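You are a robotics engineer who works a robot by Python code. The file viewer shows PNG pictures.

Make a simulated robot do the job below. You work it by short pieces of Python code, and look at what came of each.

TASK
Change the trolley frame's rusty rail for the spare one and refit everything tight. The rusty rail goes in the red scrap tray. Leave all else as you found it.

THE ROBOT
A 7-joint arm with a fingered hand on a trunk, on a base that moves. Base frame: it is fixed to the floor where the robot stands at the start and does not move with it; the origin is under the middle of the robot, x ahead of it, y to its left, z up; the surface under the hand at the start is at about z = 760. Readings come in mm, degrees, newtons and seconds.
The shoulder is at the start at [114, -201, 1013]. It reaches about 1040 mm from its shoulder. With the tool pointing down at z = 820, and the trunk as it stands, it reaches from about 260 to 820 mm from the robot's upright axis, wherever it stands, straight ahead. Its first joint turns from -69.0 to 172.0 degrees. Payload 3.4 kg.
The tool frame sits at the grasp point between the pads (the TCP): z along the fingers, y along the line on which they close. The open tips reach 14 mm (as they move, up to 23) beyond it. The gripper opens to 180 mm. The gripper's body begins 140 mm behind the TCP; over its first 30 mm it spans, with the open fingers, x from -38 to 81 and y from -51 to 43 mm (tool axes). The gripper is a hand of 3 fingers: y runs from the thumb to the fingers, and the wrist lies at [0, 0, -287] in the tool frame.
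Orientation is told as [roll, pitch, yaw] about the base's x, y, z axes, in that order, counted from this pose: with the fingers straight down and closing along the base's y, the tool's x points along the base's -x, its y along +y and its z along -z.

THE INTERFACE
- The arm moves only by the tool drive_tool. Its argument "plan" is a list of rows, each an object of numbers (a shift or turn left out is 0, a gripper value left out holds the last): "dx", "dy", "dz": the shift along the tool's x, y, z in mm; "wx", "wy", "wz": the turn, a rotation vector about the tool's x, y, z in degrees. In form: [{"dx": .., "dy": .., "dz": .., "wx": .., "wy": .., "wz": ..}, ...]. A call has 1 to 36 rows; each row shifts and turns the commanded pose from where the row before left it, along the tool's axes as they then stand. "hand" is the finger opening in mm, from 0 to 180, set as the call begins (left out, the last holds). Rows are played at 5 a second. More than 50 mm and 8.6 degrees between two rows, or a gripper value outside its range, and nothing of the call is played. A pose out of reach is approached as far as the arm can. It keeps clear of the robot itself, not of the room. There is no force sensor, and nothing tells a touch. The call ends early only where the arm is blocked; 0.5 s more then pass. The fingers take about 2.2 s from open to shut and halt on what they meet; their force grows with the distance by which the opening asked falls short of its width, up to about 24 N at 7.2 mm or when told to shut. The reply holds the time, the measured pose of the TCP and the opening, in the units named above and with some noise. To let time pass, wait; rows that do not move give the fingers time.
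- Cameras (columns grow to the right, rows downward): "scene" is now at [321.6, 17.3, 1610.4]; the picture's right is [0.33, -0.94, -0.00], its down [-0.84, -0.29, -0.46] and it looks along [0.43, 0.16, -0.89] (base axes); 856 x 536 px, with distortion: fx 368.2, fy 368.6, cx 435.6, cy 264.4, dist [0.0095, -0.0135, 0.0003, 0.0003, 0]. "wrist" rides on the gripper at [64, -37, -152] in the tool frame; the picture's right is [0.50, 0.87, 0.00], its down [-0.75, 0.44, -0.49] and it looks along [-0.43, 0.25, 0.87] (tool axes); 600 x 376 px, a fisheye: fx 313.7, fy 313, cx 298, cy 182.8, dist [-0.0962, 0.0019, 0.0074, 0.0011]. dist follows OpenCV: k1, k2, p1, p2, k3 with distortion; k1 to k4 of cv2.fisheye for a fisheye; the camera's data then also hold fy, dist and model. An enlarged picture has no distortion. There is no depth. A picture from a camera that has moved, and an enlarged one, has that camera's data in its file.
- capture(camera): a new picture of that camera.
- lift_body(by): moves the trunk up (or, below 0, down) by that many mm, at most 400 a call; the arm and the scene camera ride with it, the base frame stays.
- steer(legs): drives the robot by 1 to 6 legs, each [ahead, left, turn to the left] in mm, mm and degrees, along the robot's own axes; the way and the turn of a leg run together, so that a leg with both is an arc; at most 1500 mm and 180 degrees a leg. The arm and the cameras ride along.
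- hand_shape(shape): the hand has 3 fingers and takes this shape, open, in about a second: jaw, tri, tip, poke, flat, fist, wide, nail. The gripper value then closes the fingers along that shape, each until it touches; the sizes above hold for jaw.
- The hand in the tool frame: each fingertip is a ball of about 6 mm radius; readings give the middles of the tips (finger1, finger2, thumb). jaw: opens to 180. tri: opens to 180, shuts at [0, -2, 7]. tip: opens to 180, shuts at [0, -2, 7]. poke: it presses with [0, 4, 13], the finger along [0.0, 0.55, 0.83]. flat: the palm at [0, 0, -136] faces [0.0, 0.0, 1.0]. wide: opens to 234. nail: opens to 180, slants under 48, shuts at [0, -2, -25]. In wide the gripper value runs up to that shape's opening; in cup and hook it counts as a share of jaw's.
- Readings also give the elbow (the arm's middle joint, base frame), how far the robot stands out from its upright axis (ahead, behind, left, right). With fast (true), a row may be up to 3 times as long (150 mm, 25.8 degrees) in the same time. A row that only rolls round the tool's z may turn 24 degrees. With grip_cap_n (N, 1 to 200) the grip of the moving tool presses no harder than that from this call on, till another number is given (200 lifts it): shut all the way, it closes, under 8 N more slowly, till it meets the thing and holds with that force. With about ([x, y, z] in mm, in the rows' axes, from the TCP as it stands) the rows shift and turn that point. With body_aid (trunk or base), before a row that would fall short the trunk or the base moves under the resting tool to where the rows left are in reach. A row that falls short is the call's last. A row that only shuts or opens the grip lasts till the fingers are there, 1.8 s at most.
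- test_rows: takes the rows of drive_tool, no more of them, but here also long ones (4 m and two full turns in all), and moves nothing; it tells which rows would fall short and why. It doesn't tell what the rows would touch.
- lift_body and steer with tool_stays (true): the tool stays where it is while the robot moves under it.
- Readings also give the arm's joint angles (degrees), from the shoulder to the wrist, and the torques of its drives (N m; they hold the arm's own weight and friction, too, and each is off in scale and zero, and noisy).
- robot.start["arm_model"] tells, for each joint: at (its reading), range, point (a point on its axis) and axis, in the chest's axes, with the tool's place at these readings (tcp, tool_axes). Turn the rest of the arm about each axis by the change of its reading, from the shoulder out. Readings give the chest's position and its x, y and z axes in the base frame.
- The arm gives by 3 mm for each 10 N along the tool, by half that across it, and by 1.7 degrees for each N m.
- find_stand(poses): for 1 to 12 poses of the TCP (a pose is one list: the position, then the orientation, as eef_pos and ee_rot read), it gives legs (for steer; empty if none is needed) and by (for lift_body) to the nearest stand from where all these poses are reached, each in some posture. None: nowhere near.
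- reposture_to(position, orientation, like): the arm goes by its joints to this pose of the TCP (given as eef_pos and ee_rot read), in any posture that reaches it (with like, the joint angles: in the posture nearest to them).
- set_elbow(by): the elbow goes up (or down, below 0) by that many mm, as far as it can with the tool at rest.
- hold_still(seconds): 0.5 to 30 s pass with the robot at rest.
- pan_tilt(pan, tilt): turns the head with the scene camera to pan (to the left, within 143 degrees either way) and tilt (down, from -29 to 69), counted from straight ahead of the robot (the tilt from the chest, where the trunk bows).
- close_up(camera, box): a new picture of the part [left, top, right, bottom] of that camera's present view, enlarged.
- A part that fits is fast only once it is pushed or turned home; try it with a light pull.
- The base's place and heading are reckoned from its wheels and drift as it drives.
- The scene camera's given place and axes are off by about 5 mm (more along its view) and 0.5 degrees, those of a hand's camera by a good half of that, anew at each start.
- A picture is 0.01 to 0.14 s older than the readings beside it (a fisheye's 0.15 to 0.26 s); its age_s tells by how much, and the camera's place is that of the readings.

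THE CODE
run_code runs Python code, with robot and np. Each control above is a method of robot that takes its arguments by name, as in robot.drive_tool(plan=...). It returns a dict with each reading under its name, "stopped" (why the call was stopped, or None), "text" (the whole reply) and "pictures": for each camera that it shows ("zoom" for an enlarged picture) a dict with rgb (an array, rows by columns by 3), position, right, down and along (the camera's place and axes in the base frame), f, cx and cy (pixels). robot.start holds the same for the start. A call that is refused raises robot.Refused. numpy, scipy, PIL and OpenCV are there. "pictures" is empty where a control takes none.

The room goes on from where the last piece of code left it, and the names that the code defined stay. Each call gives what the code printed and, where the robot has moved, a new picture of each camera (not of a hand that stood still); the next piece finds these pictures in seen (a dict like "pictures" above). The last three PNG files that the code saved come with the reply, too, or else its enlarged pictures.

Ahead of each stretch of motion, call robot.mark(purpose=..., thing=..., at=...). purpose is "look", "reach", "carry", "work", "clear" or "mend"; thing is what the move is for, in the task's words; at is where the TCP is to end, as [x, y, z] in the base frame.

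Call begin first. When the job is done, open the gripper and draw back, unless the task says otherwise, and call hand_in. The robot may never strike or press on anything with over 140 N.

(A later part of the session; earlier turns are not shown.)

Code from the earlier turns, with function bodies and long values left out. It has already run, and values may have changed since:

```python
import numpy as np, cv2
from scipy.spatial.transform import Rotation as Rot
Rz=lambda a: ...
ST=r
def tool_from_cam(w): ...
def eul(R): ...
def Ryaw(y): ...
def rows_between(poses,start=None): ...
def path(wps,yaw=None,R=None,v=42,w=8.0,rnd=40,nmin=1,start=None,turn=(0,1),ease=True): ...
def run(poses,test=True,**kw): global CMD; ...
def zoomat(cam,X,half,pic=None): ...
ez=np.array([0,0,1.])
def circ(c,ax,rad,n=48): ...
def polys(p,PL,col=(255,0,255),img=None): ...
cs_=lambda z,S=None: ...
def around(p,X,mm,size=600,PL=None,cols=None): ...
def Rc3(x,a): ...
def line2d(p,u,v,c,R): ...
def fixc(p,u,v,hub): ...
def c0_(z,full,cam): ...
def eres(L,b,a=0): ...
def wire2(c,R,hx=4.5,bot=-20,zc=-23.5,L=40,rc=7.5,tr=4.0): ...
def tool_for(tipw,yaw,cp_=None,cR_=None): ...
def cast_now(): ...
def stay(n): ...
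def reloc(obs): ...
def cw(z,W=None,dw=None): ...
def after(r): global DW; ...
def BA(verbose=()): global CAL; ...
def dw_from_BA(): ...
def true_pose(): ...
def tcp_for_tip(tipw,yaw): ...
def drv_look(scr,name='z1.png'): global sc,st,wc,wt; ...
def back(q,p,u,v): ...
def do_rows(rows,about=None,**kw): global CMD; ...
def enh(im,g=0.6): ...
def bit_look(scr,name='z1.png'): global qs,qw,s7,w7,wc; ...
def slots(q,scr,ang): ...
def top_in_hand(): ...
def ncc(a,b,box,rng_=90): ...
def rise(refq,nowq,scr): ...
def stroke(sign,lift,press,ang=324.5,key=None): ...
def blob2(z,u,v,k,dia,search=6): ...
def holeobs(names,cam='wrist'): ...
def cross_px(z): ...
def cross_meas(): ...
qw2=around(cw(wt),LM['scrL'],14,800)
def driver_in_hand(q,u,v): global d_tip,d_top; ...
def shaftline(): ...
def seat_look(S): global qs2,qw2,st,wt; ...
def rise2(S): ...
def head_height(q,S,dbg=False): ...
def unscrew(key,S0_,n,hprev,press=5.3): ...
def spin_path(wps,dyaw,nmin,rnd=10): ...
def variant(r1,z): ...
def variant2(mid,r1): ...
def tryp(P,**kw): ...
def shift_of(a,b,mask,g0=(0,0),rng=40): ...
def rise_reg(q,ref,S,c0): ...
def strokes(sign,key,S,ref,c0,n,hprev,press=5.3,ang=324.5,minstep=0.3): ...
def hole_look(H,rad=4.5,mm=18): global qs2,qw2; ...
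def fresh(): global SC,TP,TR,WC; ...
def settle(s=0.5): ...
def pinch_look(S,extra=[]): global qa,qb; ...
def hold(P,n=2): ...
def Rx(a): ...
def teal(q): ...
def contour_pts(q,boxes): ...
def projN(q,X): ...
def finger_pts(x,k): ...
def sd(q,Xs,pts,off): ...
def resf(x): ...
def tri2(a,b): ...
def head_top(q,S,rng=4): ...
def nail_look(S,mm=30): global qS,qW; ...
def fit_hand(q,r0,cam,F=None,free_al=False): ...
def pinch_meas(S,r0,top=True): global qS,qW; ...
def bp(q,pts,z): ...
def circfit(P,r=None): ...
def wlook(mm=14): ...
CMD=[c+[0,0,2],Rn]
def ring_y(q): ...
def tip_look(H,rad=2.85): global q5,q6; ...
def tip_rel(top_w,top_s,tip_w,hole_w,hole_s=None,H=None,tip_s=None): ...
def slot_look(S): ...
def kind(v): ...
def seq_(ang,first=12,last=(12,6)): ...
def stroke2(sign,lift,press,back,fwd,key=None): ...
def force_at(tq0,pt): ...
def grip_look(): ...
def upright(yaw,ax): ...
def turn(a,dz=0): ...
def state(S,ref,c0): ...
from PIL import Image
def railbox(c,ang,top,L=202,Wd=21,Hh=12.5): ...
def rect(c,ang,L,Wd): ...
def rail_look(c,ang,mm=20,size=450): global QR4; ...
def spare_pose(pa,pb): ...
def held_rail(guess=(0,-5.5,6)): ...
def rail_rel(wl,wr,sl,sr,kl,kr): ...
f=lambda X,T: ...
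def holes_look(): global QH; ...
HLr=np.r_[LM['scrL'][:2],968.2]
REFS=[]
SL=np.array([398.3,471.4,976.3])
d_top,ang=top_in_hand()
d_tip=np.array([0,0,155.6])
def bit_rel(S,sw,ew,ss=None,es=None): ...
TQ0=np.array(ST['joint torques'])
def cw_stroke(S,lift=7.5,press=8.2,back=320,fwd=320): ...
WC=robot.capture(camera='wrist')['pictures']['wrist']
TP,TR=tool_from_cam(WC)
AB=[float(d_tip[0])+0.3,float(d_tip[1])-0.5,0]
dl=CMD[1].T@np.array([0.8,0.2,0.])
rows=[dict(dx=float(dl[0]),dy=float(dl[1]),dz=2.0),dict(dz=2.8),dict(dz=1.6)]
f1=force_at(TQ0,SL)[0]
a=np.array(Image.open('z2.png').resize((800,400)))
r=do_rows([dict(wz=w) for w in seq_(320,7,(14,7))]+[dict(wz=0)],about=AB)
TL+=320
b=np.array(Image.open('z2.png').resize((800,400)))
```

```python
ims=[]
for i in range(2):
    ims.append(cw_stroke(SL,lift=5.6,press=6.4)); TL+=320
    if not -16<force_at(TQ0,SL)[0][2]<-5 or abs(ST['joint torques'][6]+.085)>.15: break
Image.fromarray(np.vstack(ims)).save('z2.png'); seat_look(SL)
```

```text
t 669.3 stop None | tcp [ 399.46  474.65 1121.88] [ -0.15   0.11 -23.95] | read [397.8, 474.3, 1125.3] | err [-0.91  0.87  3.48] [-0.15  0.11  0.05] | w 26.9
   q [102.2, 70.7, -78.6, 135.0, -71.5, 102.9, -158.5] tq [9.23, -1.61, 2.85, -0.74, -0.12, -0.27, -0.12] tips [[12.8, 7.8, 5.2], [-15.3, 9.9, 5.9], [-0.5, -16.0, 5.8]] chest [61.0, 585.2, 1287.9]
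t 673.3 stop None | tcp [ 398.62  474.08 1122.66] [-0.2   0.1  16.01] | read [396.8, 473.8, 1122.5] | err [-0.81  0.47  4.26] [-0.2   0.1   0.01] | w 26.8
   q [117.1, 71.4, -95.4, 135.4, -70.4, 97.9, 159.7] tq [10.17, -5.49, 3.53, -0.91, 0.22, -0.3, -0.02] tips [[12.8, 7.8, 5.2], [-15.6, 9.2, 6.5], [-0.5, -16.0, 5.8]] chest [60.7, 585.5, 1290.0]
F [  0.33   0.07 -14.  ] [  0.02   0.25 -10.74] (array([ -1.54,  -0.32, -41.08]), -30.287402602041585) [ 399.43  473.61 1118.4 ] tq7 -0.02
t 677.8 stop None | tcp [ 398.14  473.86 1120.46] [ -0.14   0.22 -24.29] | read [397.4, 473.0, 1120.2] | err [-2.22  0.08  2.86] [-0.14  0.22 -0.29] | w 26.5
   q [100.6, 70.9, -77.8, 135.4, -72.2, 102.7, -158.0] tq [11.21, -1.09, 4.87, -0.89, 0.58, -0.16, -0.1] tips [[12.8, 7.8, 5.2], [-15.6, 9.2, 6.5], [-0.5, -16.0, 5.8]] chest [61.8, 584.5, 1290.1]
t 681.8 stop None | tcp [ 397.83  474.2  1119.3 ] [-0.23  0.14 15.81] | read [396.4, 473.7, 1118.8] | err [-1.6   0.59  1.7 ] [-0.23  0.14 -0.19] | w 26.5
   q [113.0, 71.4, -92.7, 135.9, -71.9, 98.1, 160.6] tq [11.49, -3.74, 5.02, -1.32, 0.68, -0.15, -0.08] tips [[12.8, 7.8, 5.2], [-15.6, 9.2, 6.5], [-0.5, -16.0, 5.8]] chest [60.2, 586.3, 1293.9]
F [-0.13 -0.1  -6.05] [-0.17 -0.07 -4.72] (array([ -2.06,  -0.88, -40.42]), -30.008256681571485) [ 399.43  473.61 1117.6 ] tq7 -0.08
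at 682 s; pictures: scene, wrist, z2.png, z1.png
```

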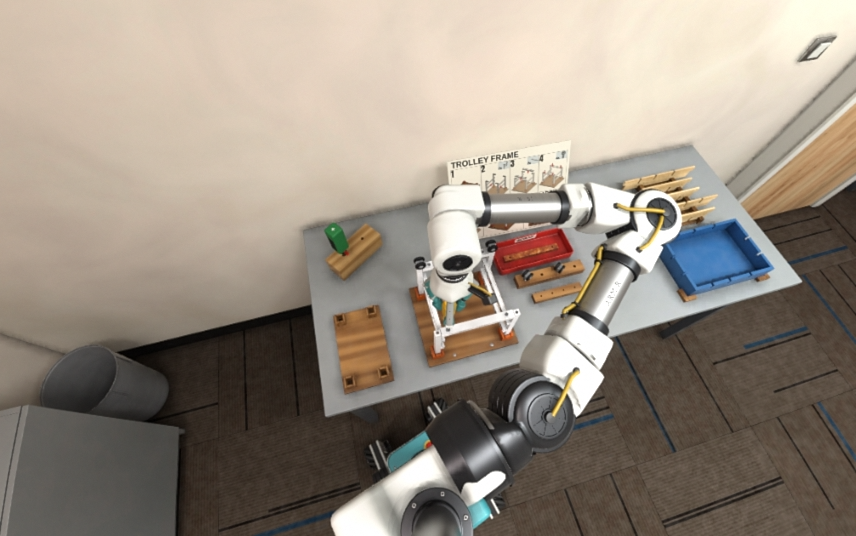

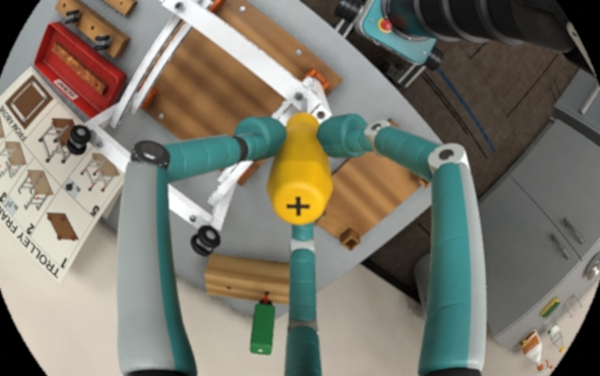

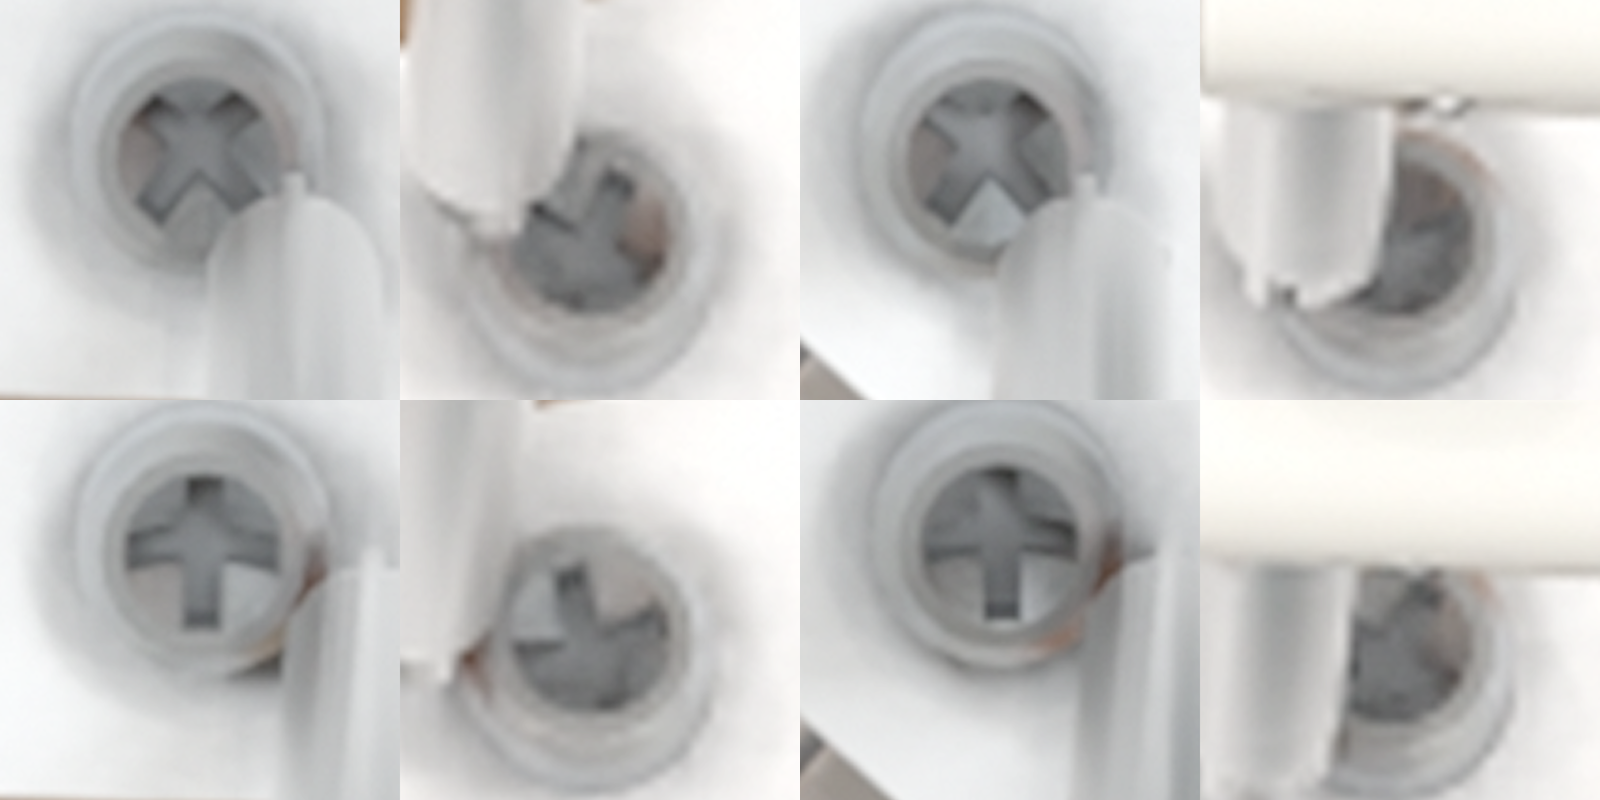

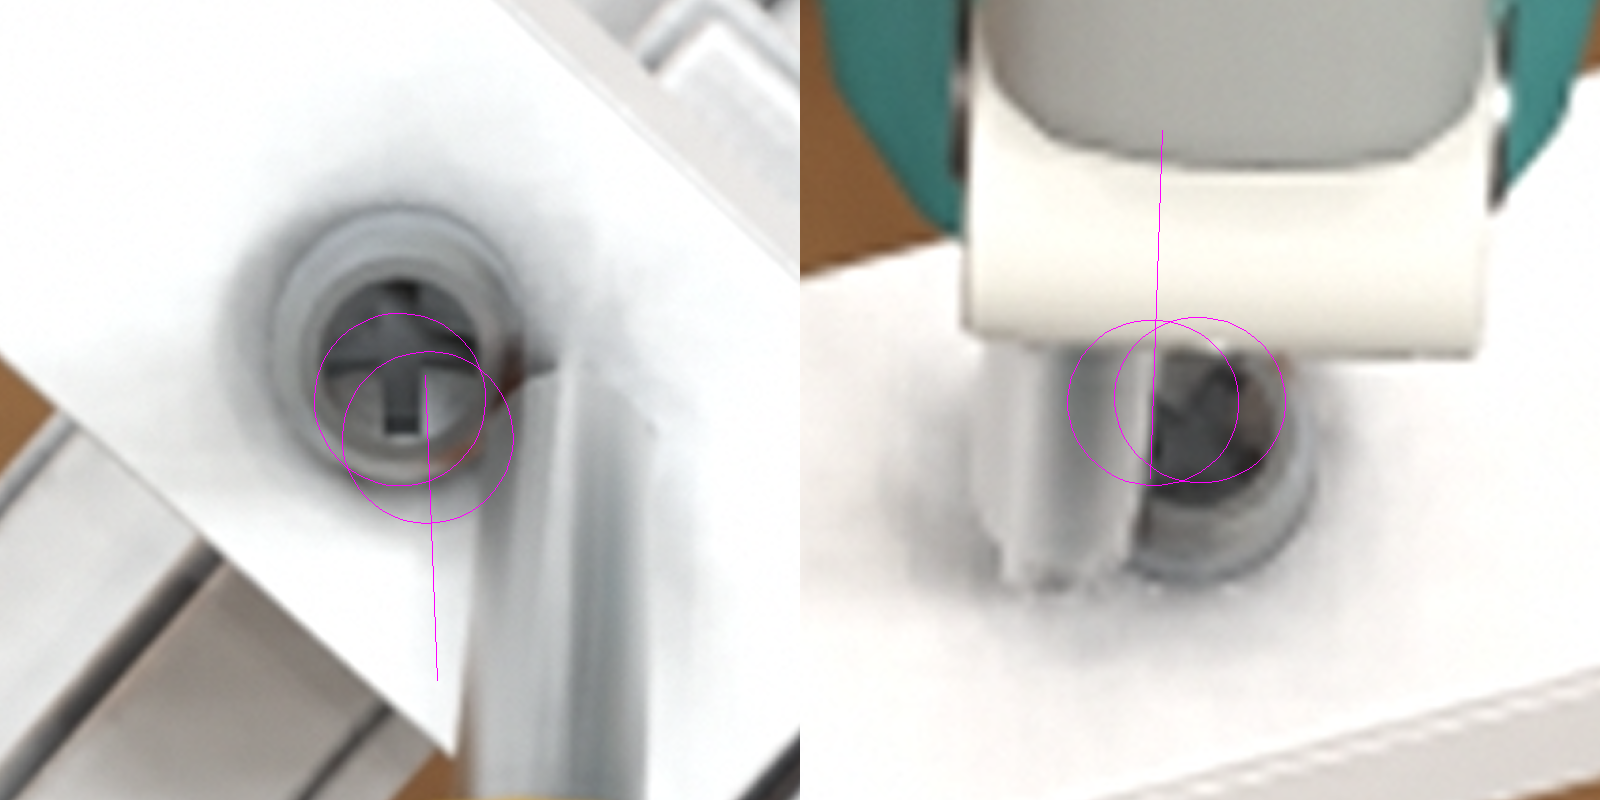

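```python
robot.mark(purpose='mend',thing='left rail screw',at=[float(x) for x in CMD[0]+[0,0,10]])
r=run(hold(path([CMD[0]+[0,0,10.5]],nmin=3),3)); TQ0=np.array(ST['joint torques'])
print(top_in_hand()); SL=np.array([398.3,471.4,973.0]); seat_look(SL)
q=around(cs_(zoomat('scene',HLr,14)),HLr+[0,0,4],18,800)
Image.fromarray(np.hstack([polys(x,[circ(HLr+[.3,-.4,4],ez,2.8),circ(HLr+[.3,-.4,8],ez,2.8)],img=x['rgb'].copy()) for x in (REFS[0],q)])).save('z2.png')
X=TP+TR@[-8,4,-15]; qa=around(cw(zoomat('wrist',X,120)),X,50,900); Image.fromarray(qa['rgb']).save('z3.png')
```

```text
t 683.7 stop None | tcp [ 397.26  474.79 1128.17] [-0.21  0.17 15.87] | read [397.4, 473.1, 1127.9] | err [-2.17  1.18  0.07] [-0.21  0.17 -0.13] | w 26.4
   q [113.7, 71.2, -91.8, 135.5, -70.6, 99.0, 160.6] tq [12.91, -4.74, 5.81, -2.29, 0.93, -0.13, -0.08] tips [[12.8, 7.8, 5.2], [-15.8, 9.1, 6.1], [-0.5, -16.0, 5.8]] chest [60.7, 586.2, 1293.9]
(array([ -1.61,  -0.97, -40.59]), -29.808145931444148)
at 684 s; pictures: scene, wrist, z1.png, z2.png, z3.png
```

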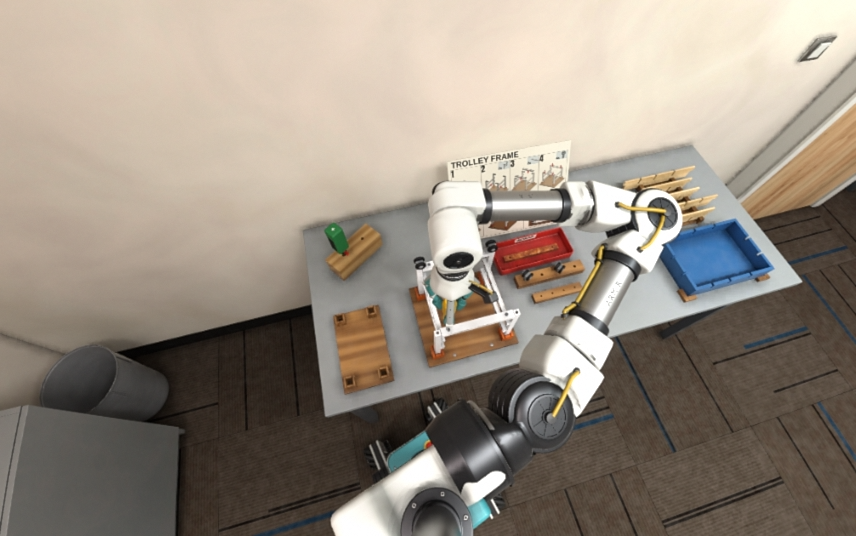

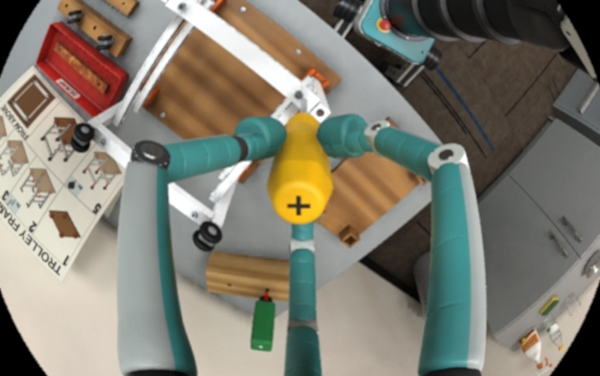

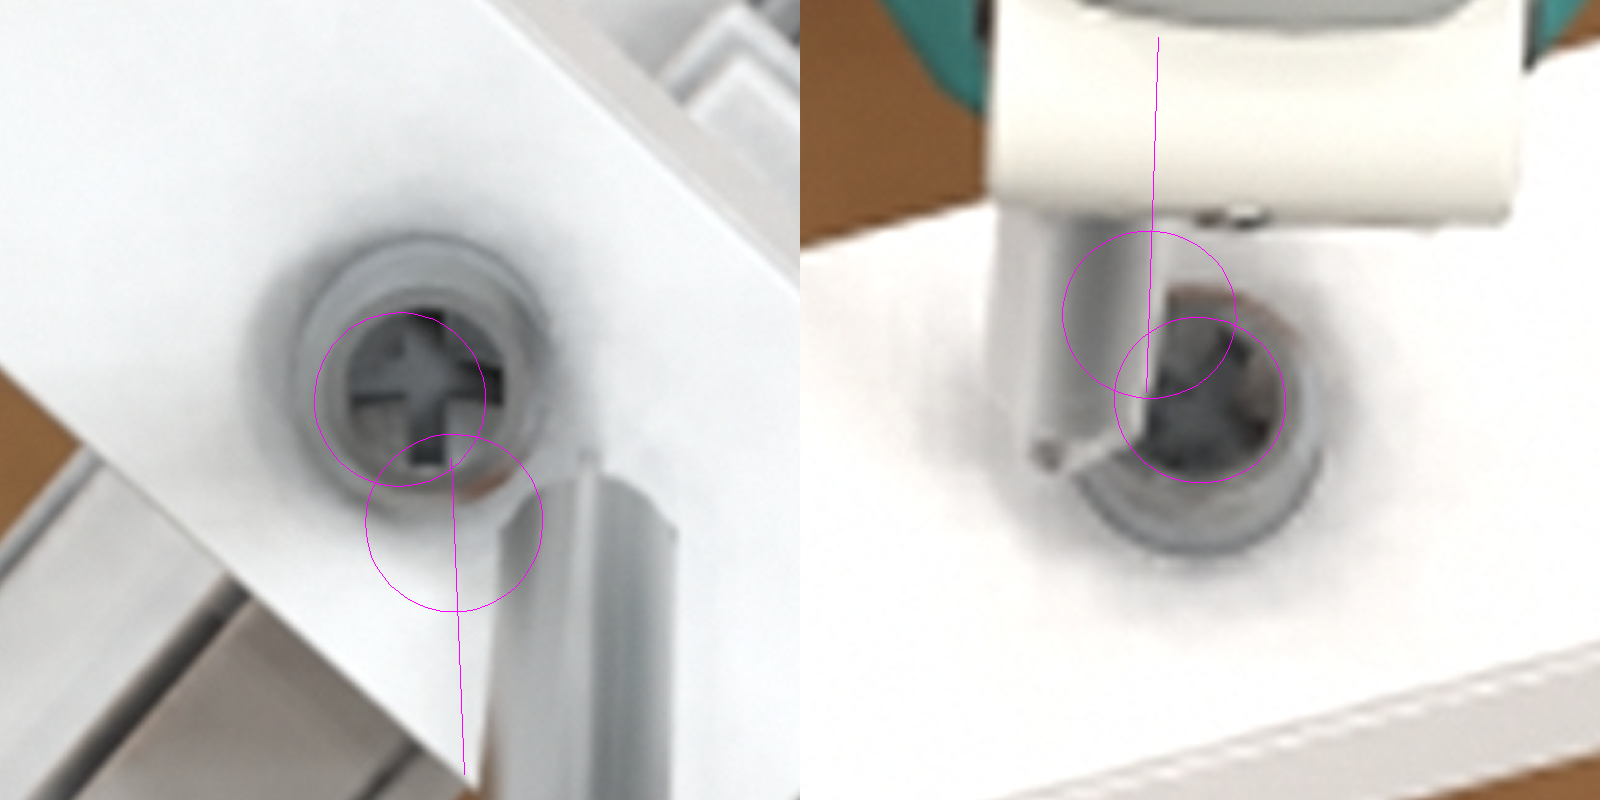

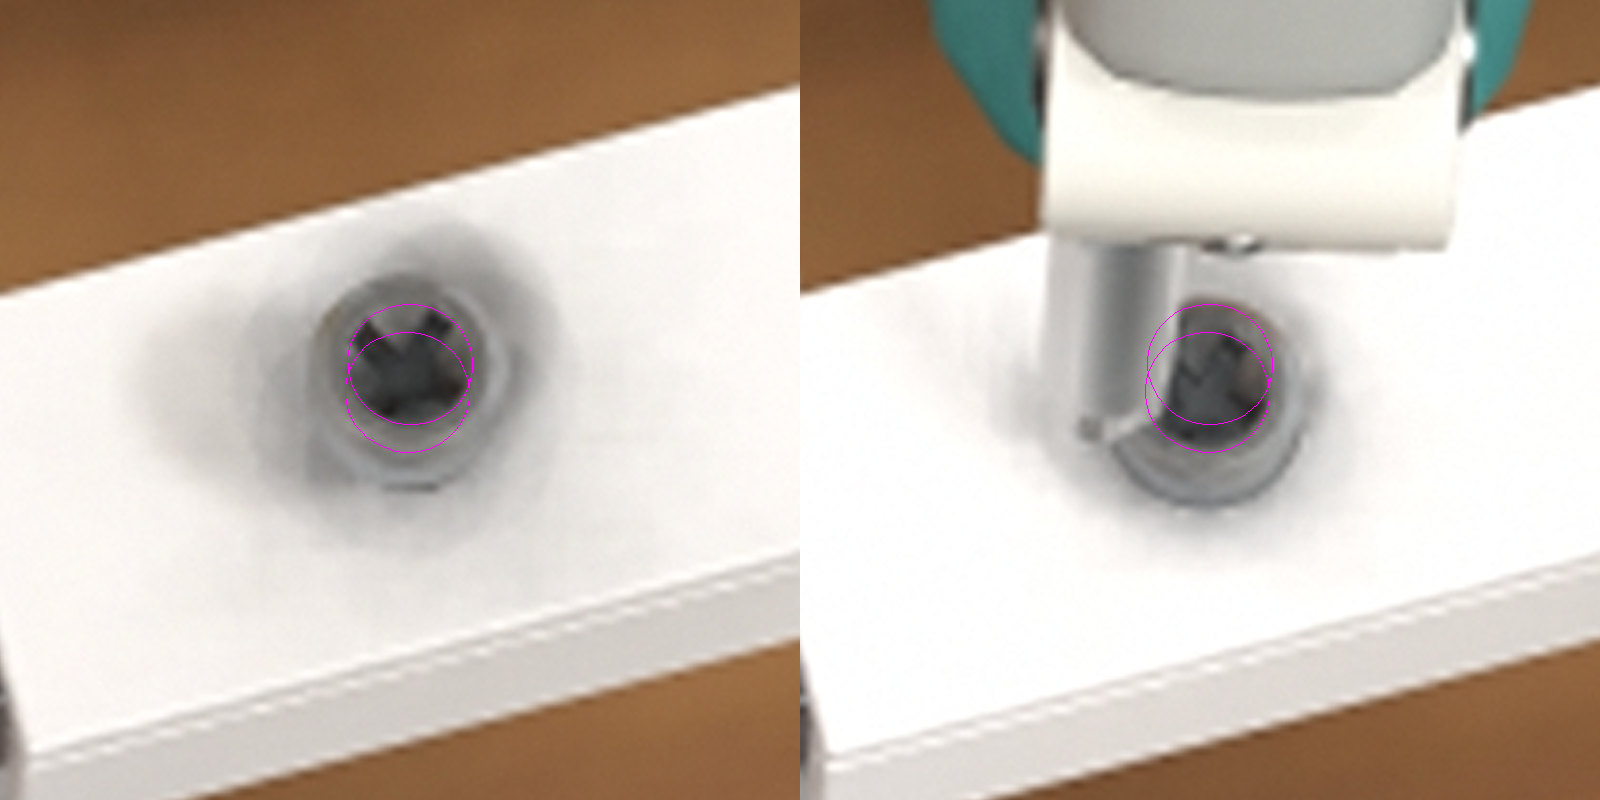

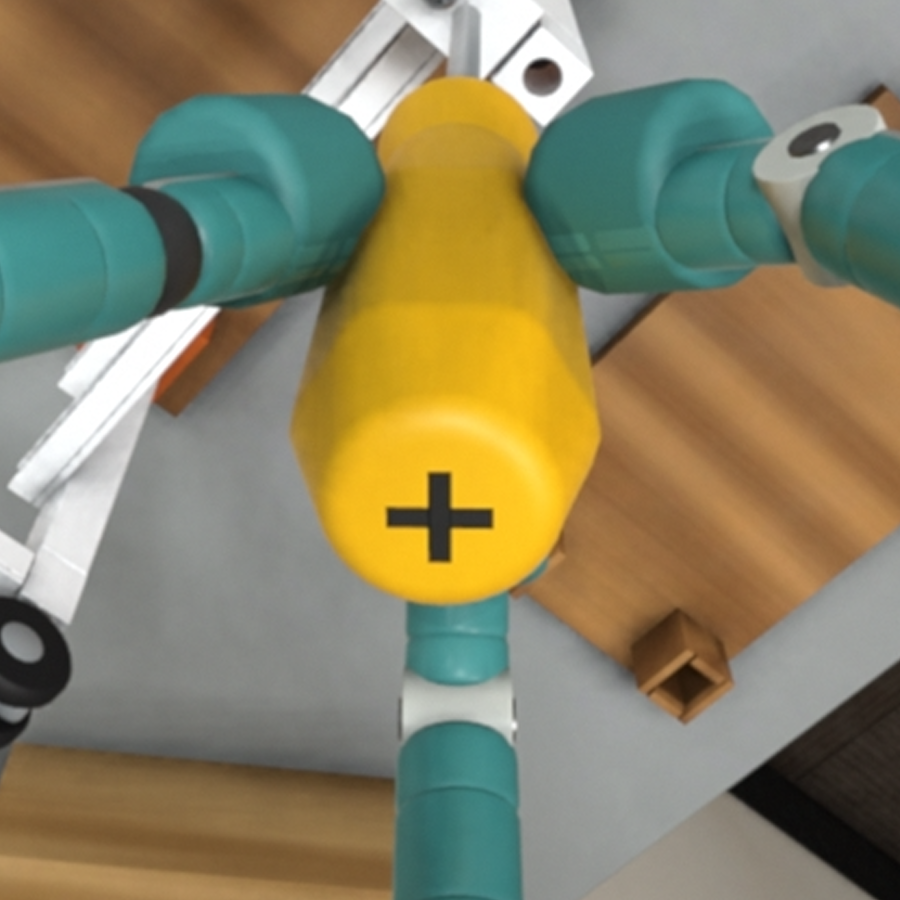

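```python
SL=np.array([398.3,471.4,972.8])
d=bit_rel(SL,(426,388),(588,563),(398,392),(268,372))
tipc=CMD[0]+CMD[1]@d_tip+np.array([-d[0],-d[1],0])   # where the commanded tip should be
ax=d_tip-d_top; Rn=upright(336,ax); pn=tipc-Rn@d_tip; pn[2]=CMD[0][2]-1.0
print(pn,eul(Rn))
p0,Ra=CMD; n=16; k=np.arange(n); wt=np.minimum(1,np.minimum((k+1)/2.5,(n-k)/3.0)); f=np.cumsum(wt)/wt.sum()
tilt=Rot.from_matrix(Ryaw(336).T@Rn).as_rotvec(); t0=p0+Ra@d_tip; t1=pn+Rn@d_tip
P=[]
for x in f:
    Rk=Rz(320*x)@Ra@Rot.from_rotvec(tilt*x).as_matrix(); P.append((t0+(t1-t0)*min(1,x*1.5)-Rk@d_tip,Rk))
rows=rows_between(P); print(max(abs(q['wz']) for q in rows), eul(P[-1][1])); print(robot.test_rows(plan=rows,fast=True)['text'][:200])
```

```text
top [ -1.61  -0.97 -40.6 ] tip [  0.81   3.9  150.4 ]
wrist: tip-screw [-2.27  5.92  4.96] screw-S [-0.91  0.35  0.  ]
scene: tip-screw [-2.87  5.7   4.96] screw-S [0.38 0.06 0.  ]
tri [-2.44  5.78  4.43]
[ 398.82  471.6  1127.1 ] [ -1.46  -0.73 -23.99]
22.535 [ -1.46  -0.73 -23.99]
every row is in reach
fingertips at the last pose, as now bent (base frame): [[387.0, 483.0, 1121.0], [414.0, 472.0, 1121.0], [389.0, 456.0, 1121.0]]
at 684 s; pictures: scene, wrist, 2140_zoom.png
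```

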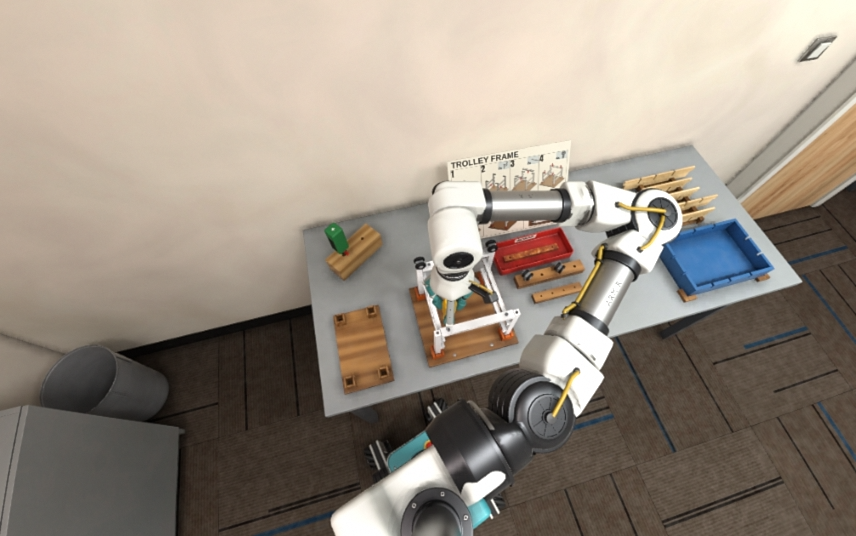

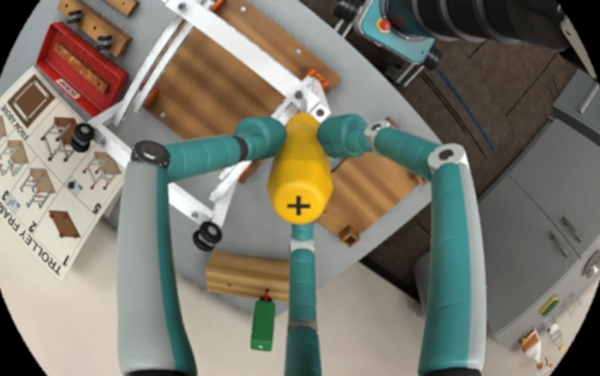

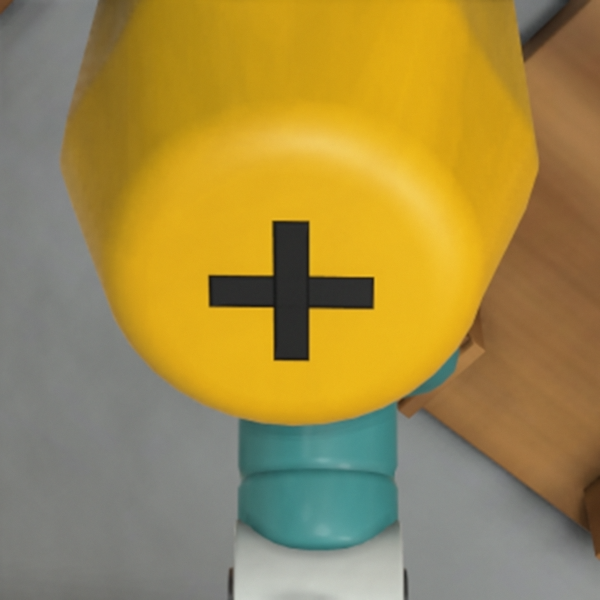

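```python
AB=[float(d_tip[0]),float(d_tip[1]),0]
dl=CMD[1].T@np.array([2.45,-5.8,0.])
rows=[dict(dx=float(dl[0]),dy=float(dl[1]),wz=-8)]+[dict(wz=-w) for w in seq_(312,16,(14,7))]+[dict(dz=1.5),dict(wz=0),dict(wz=0)]
r=do_rows(rows,about=AB); after(r); TQ0=np.array(ST['joint torques']); print(top_in_hand()); seat_look(SL)
```

```text
t 688.1 stop None | tcp [ 398.24  468.43 1126.54] [ -0.21   0.3  -23.92] | read [395.9, 467.5, 1127.2] | err [-0.95  0.99 -0.06] [-0.21  0.3   0.08] | w 26.5
   q [94.5, 71.4, -71.1, 135.7, -72.6, 104.8, -158.5] tq [13.28, -0.83, 5.64, -2.0, 0.92, -0.13, -0.05] tips [[12.8, 7.8, 5.2], [-15.1, 9.8, 6.9], [-0.5, -16.0, 5.8]] chest [60.6, 584.6, 1297.5]
(array([ -1.57,  -0.75, -40.43]), -30.27822034218825)
at 688 s; pictures: scene, wrist, z1.png
```

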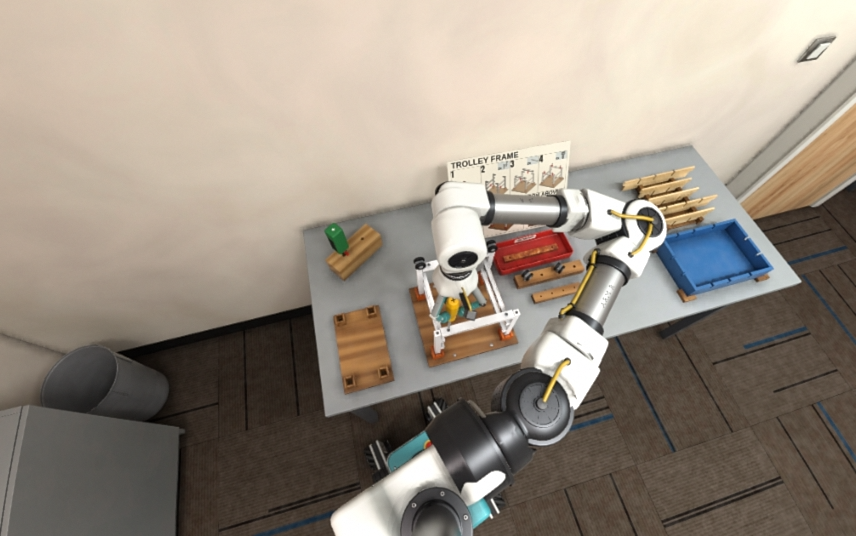

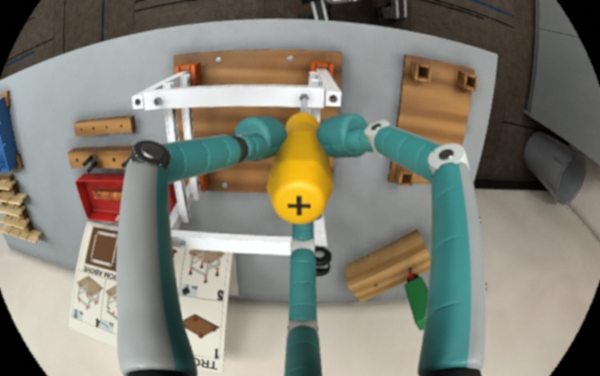

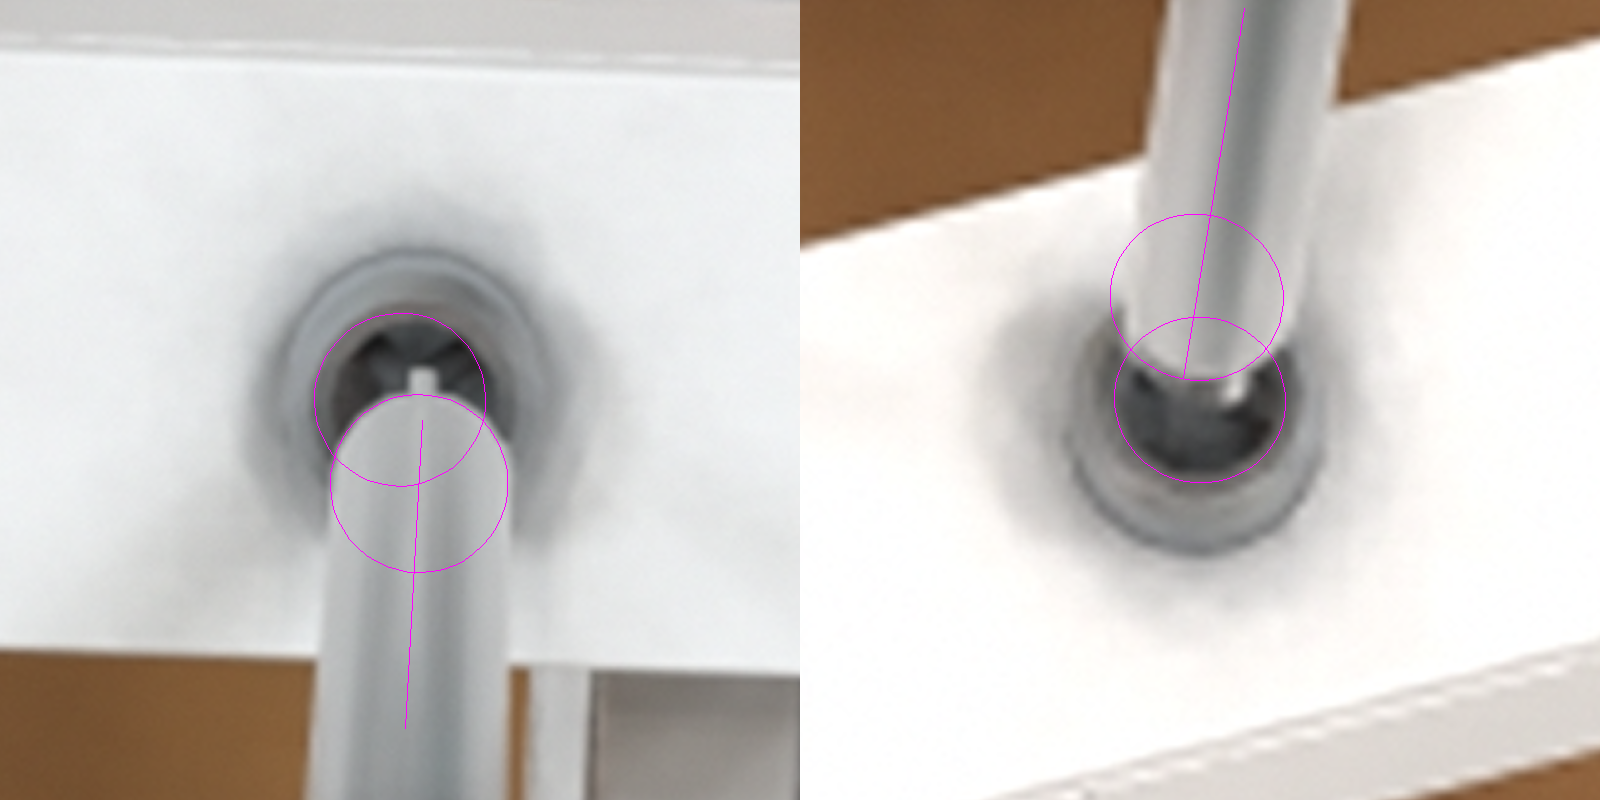

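```python
d=bit_rel(SL,(412,398),(422,480),(400,393),(410,293))
robot.mark(purpose='work',thing='left rail screw',at=[float(x) for x in CMD[0]+[0,0,-11.6]])
c=CMD[0].copy(); s=np.array([-d[0]*.7,-d[1]*.7,0])
r=run(hold(path([c+s+[0,0,-1.5],c+s+[0,0,-11.6]],nmin=5,rnd=.5),1))
f1=force_at(TQ0,SL)[0]; print(f1); slot_look(SL); a=np.array(Image.open('z2.png').resize((800,400)))
if -18<f1[2]<-8:
    r=do_rows([dict(wz=7,dz=.4)]+[dict(wz=w) for w in seq_(193,14,(12,6))]+[dict(wz=0)],about=AB); after(r)
slot_look(SL); b=np.array(Image.open('z2.png').resize((800,400))); Image.fromarray(np.hstack([a,b])).save('z2.png')
print('F',force_at(TQ0,SL)[0],top_in_hand(),CMD[0])
```

```text
top [ -1.64  -0.7  -40.31] tip [  0.92   3.93 150.69]
wrist: tip-screw [-0.13  0.4   3.03] screw-S [-0.12  0.39  0.  ]
scene: tip-screw [-0.26  0.26  3.03] screw-S [0.28 0.01 0.  ]
tri [-0.33  0.34  3.44]
t 690.0 stop None | tcp [ 398.66  468.33 1119.26] [  0.07   0.16 -23.95] | read [395.3, 466.0, 1120.7] | err [-0.61  1.17  4.26] [0.07 0.16 0.05] | w 26.7
   q [93.5, 72.0, -71.3, 136.0, -73.8, 104.1, -159.0] tq [8.91, 0.06, 2.87, 0.08, -0.07, -0.31, -0.1] tips [[12.8, 7.8, 5.2], [-15.1, 9.8, 6.9], [-0.5, -16.0, 5.8]] chest [59.2, 584.4, 1296.5]
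[  0.1    0.5  -14.61]
t 693.0 stop None | tcp [ 400.55  475.87 1119.62] [  0.05  -0.35 135.97] | read [399.5, 474.6, 1119.6] | err [-1.7   1.45  5.02] [ 0.05 -0.35 -0.03] | w 27.3
   q [103.0, 71.5, -82.3, 135.3, -73.3, 100.7, 40.6] tq [9.77, -2.29, 3.34, -0.55, 0.15, -0.09, -0.03] tips [[12.8, 7.8, 5.2], [-15.1, 9.8, 6.9], [-0.5, -16.0, 5.8]] chest [59.5, 584.6, 1296.7]
F [  0.03  -0.16 -11.11] (array([ -1.91,  -1.  , -41.78]), -30.032362694968974) [ 402.25  474.42 1114.6 ]
at 693 s; pictures: scene, wrist, z2.png
```

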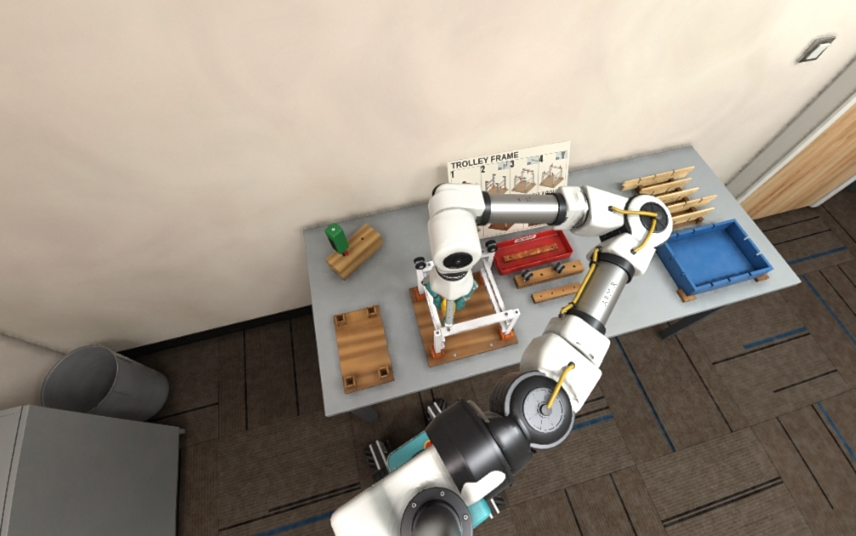

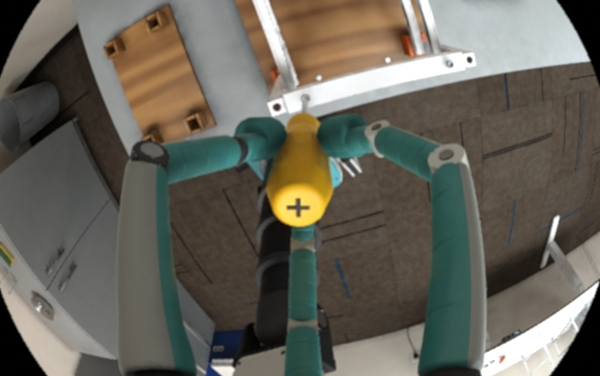

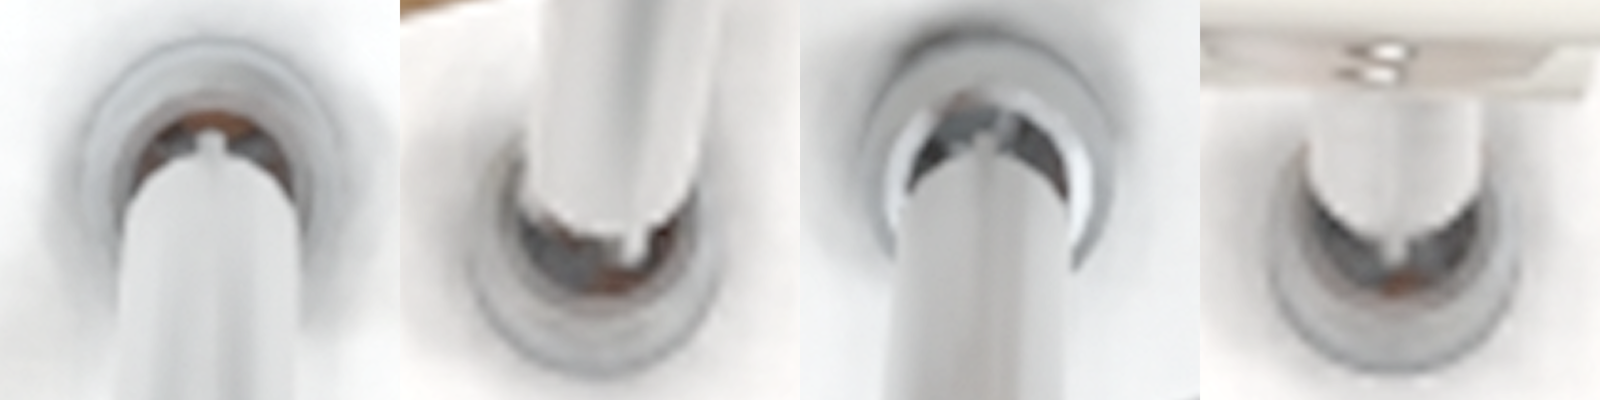

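```python
def step(S,a,dz=0.):
    n=int(np.ceil(a/10)); rows=[dict(wz=a/n,dz=dz/n) for i in range(n)]+[dict(wz=0)]
    r=do_rows(rows,about=AB); after(r); slot_look(S)
    print('   >> F',force_at(TQ0,S)[0],'hand',top_in_hand(),'tq7',ST['joint torques'][6],'yaw err',round(eul(TR)[2]-eul(CMD[1])[2],2))
    return np.array(Image.open('z2.png').resize((800,400)))
ims=[]
for i in range(3):
    ims.append(step(SL,40,0.2))
    if ST['joint torques'][6]>0.08: break
Image.fromarray(np.vstack(ims)).save('z2.png')
```

```text
t 694.7 stop None | tcp [ 402.33  472.55 1118.87] [ 0.25  0.17 96.02] | read [400.2, 472.7, 1119.4] | err [-1.59  0.29  4.47] [0.25 0.17 0.02] | w 27.4
   q [106.6, 71.8, -85.8, 135.0, -72.7, 100.2, 79.8] tq [9.69, -2.55, 2.63, 0.14, 0.01, -0.09, -0.07] tips [[12.8, 7.8, 5.2], [-15.1, 9.8, 6.9], [-0.5, -16.0, 5.8]] chest [59.9, 583.7, 1293.9]
   >> F [ -0.16  -0.12 -13.86] hand (array([ -1.71,  -0.83, -42.06]), -30.23007292171955) tq7 -0.07 yaw err 0.02
t 696.3 stop None | tcp [ 403.61  470.14 1119.05] [ 0.21 -0.01 55.86] | read [401.2, 469.1, 1118.9] | err [-0.2   0.6   4.85] [ 0.21 -0.01 -0.14] | w 27.3
   q [109.1, 72.7, -88.5, 135.2, -72.6, 99.5, 118.8] tq [9.24, -3.31, 2.85, -0.33, 0.05, -0.14, -0.08] tips [[12.8, 7.8, 5.2], [-15.1, 9.8, 6.9], [-0.5, -16.0, 5.8]] chest [60.0, 583.7, 1293.8]
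   >> F [ -0.13   0.11 -13.06] hand (array([ -2.14,  -0.79, -41.8 ]), -30.170108250320055) tq7 -0.08 yaw err -0.14
t 698.0 stop None | tcp [ 400.33  468.46 1117.41] [ 0.22  0.03 16.17] | read [399.6, 467.2, 1119.5] | err [-1.64  0.93  3.41] [0.22 0.03 0.17] | w 27.6
   q [109.1, 73.3, -88.3, 135.7, -72.5, 99.5, 158.6] tq [8.73, -3.41, 2.71, -0.43, 0.06, -0.22, -0.06] tips [[12.8, 7.8, 5.2], [-15.6, 8.6, 5.3], [-0.5, -16.0, 5.8]] chest [60.0, 583.6, 1293.8]
   >> F [ -0.14   0.39 -13.8 ] hand (array([ -2.15,  -0.67, -41.86]), -29.706917440450496) tq7 -0.06 yaw err 0.17
at 698 s; pictures: scene, wrist, z2.png
```

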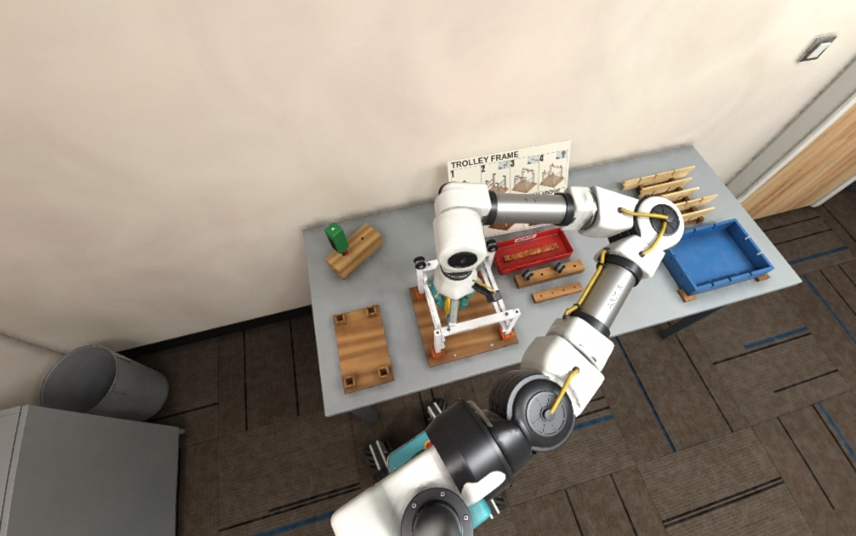

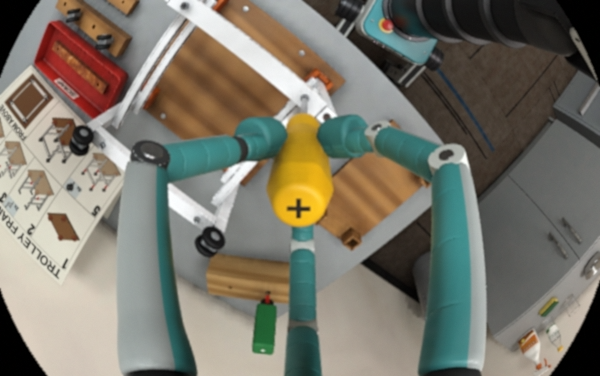

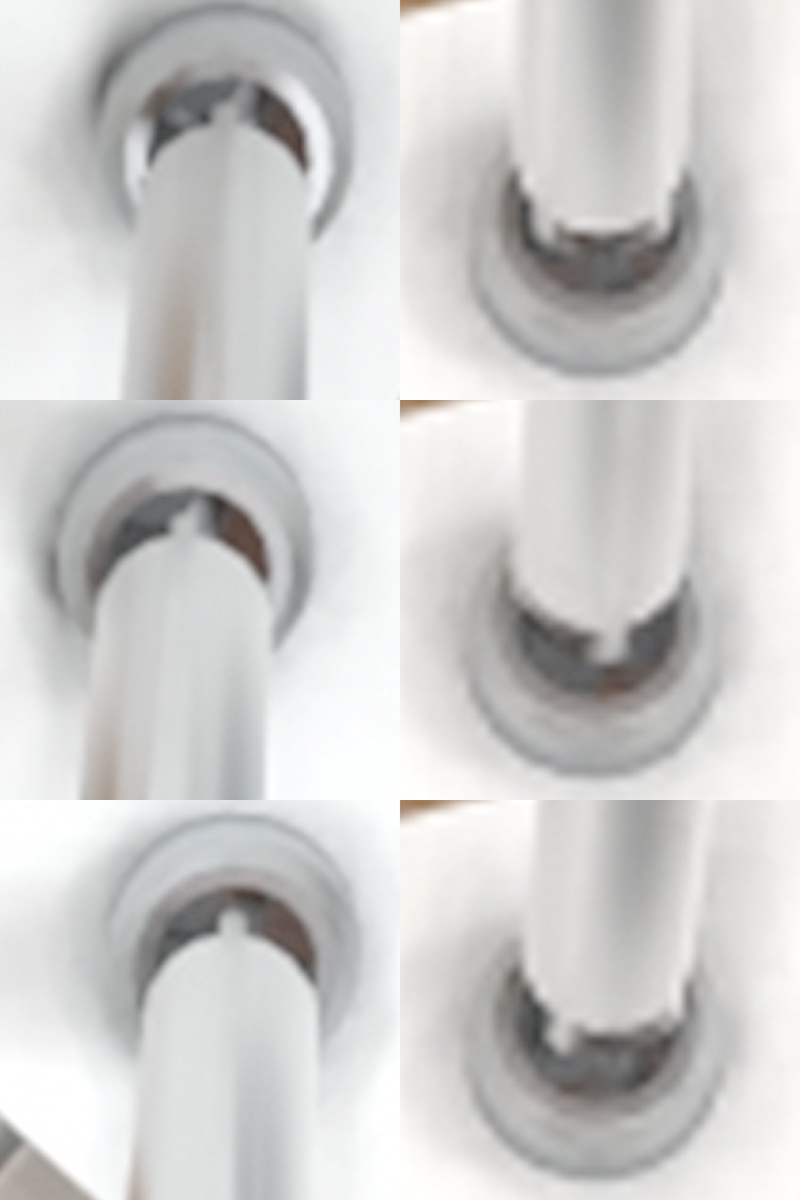

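```python
robot.mark(purpose='mend',thing='yellow screwdriver',at=[float(x) for x in CMD[0]+[0,0,14]])
sx,sy=AB[0]+0.8,AB[1]+0.2
rows=[dict(dz=-2.5),dict(dz=-3,dx=sx*.3,dy=sy*.3),dict(dz=-4.5,dx=sx*.4,dy=sy*.4),dict(dz=-4,dx=sx*.3,dy=sy*.3),dict(dz=0)]
r=do_rows(rows,hand=30); after(r)
d_top=np.array([-1,0,-33.]); print(top_in_hand()); seat_look(SL); a=np.array(Image.open('z1.png')); grip_look(); Image.fromarray(a).save('z2.png')
```

```text
t 699.6 stop None | tcp [ 398.51  469.74 1126.29] [ 0.22  0.23 16.31] | read [396.0, 469.4, 1126.9] | err [-0.79 -1.29 -1.71] [0.22 0.23 0.31] | w 30.2
   q [109.8, 72.1, -87.5, 135.5, -71.0, 100.2, 159.8] tq [12.46, -3.35, 5.98, -2.4, 0.89, -0.13, -0.1] tips [[14.4, 8.7, 5.3], [-17.3, 10.4, 6.2], [-0.2, -17.2, 5.9]] chest [61.1, 584.4, 1294.0]
(array([ -3.84,  -0.51, -40.48]), -28.99111989293791)
at 700 s; pictures: scene, wrist, z1.png, z2.png
```

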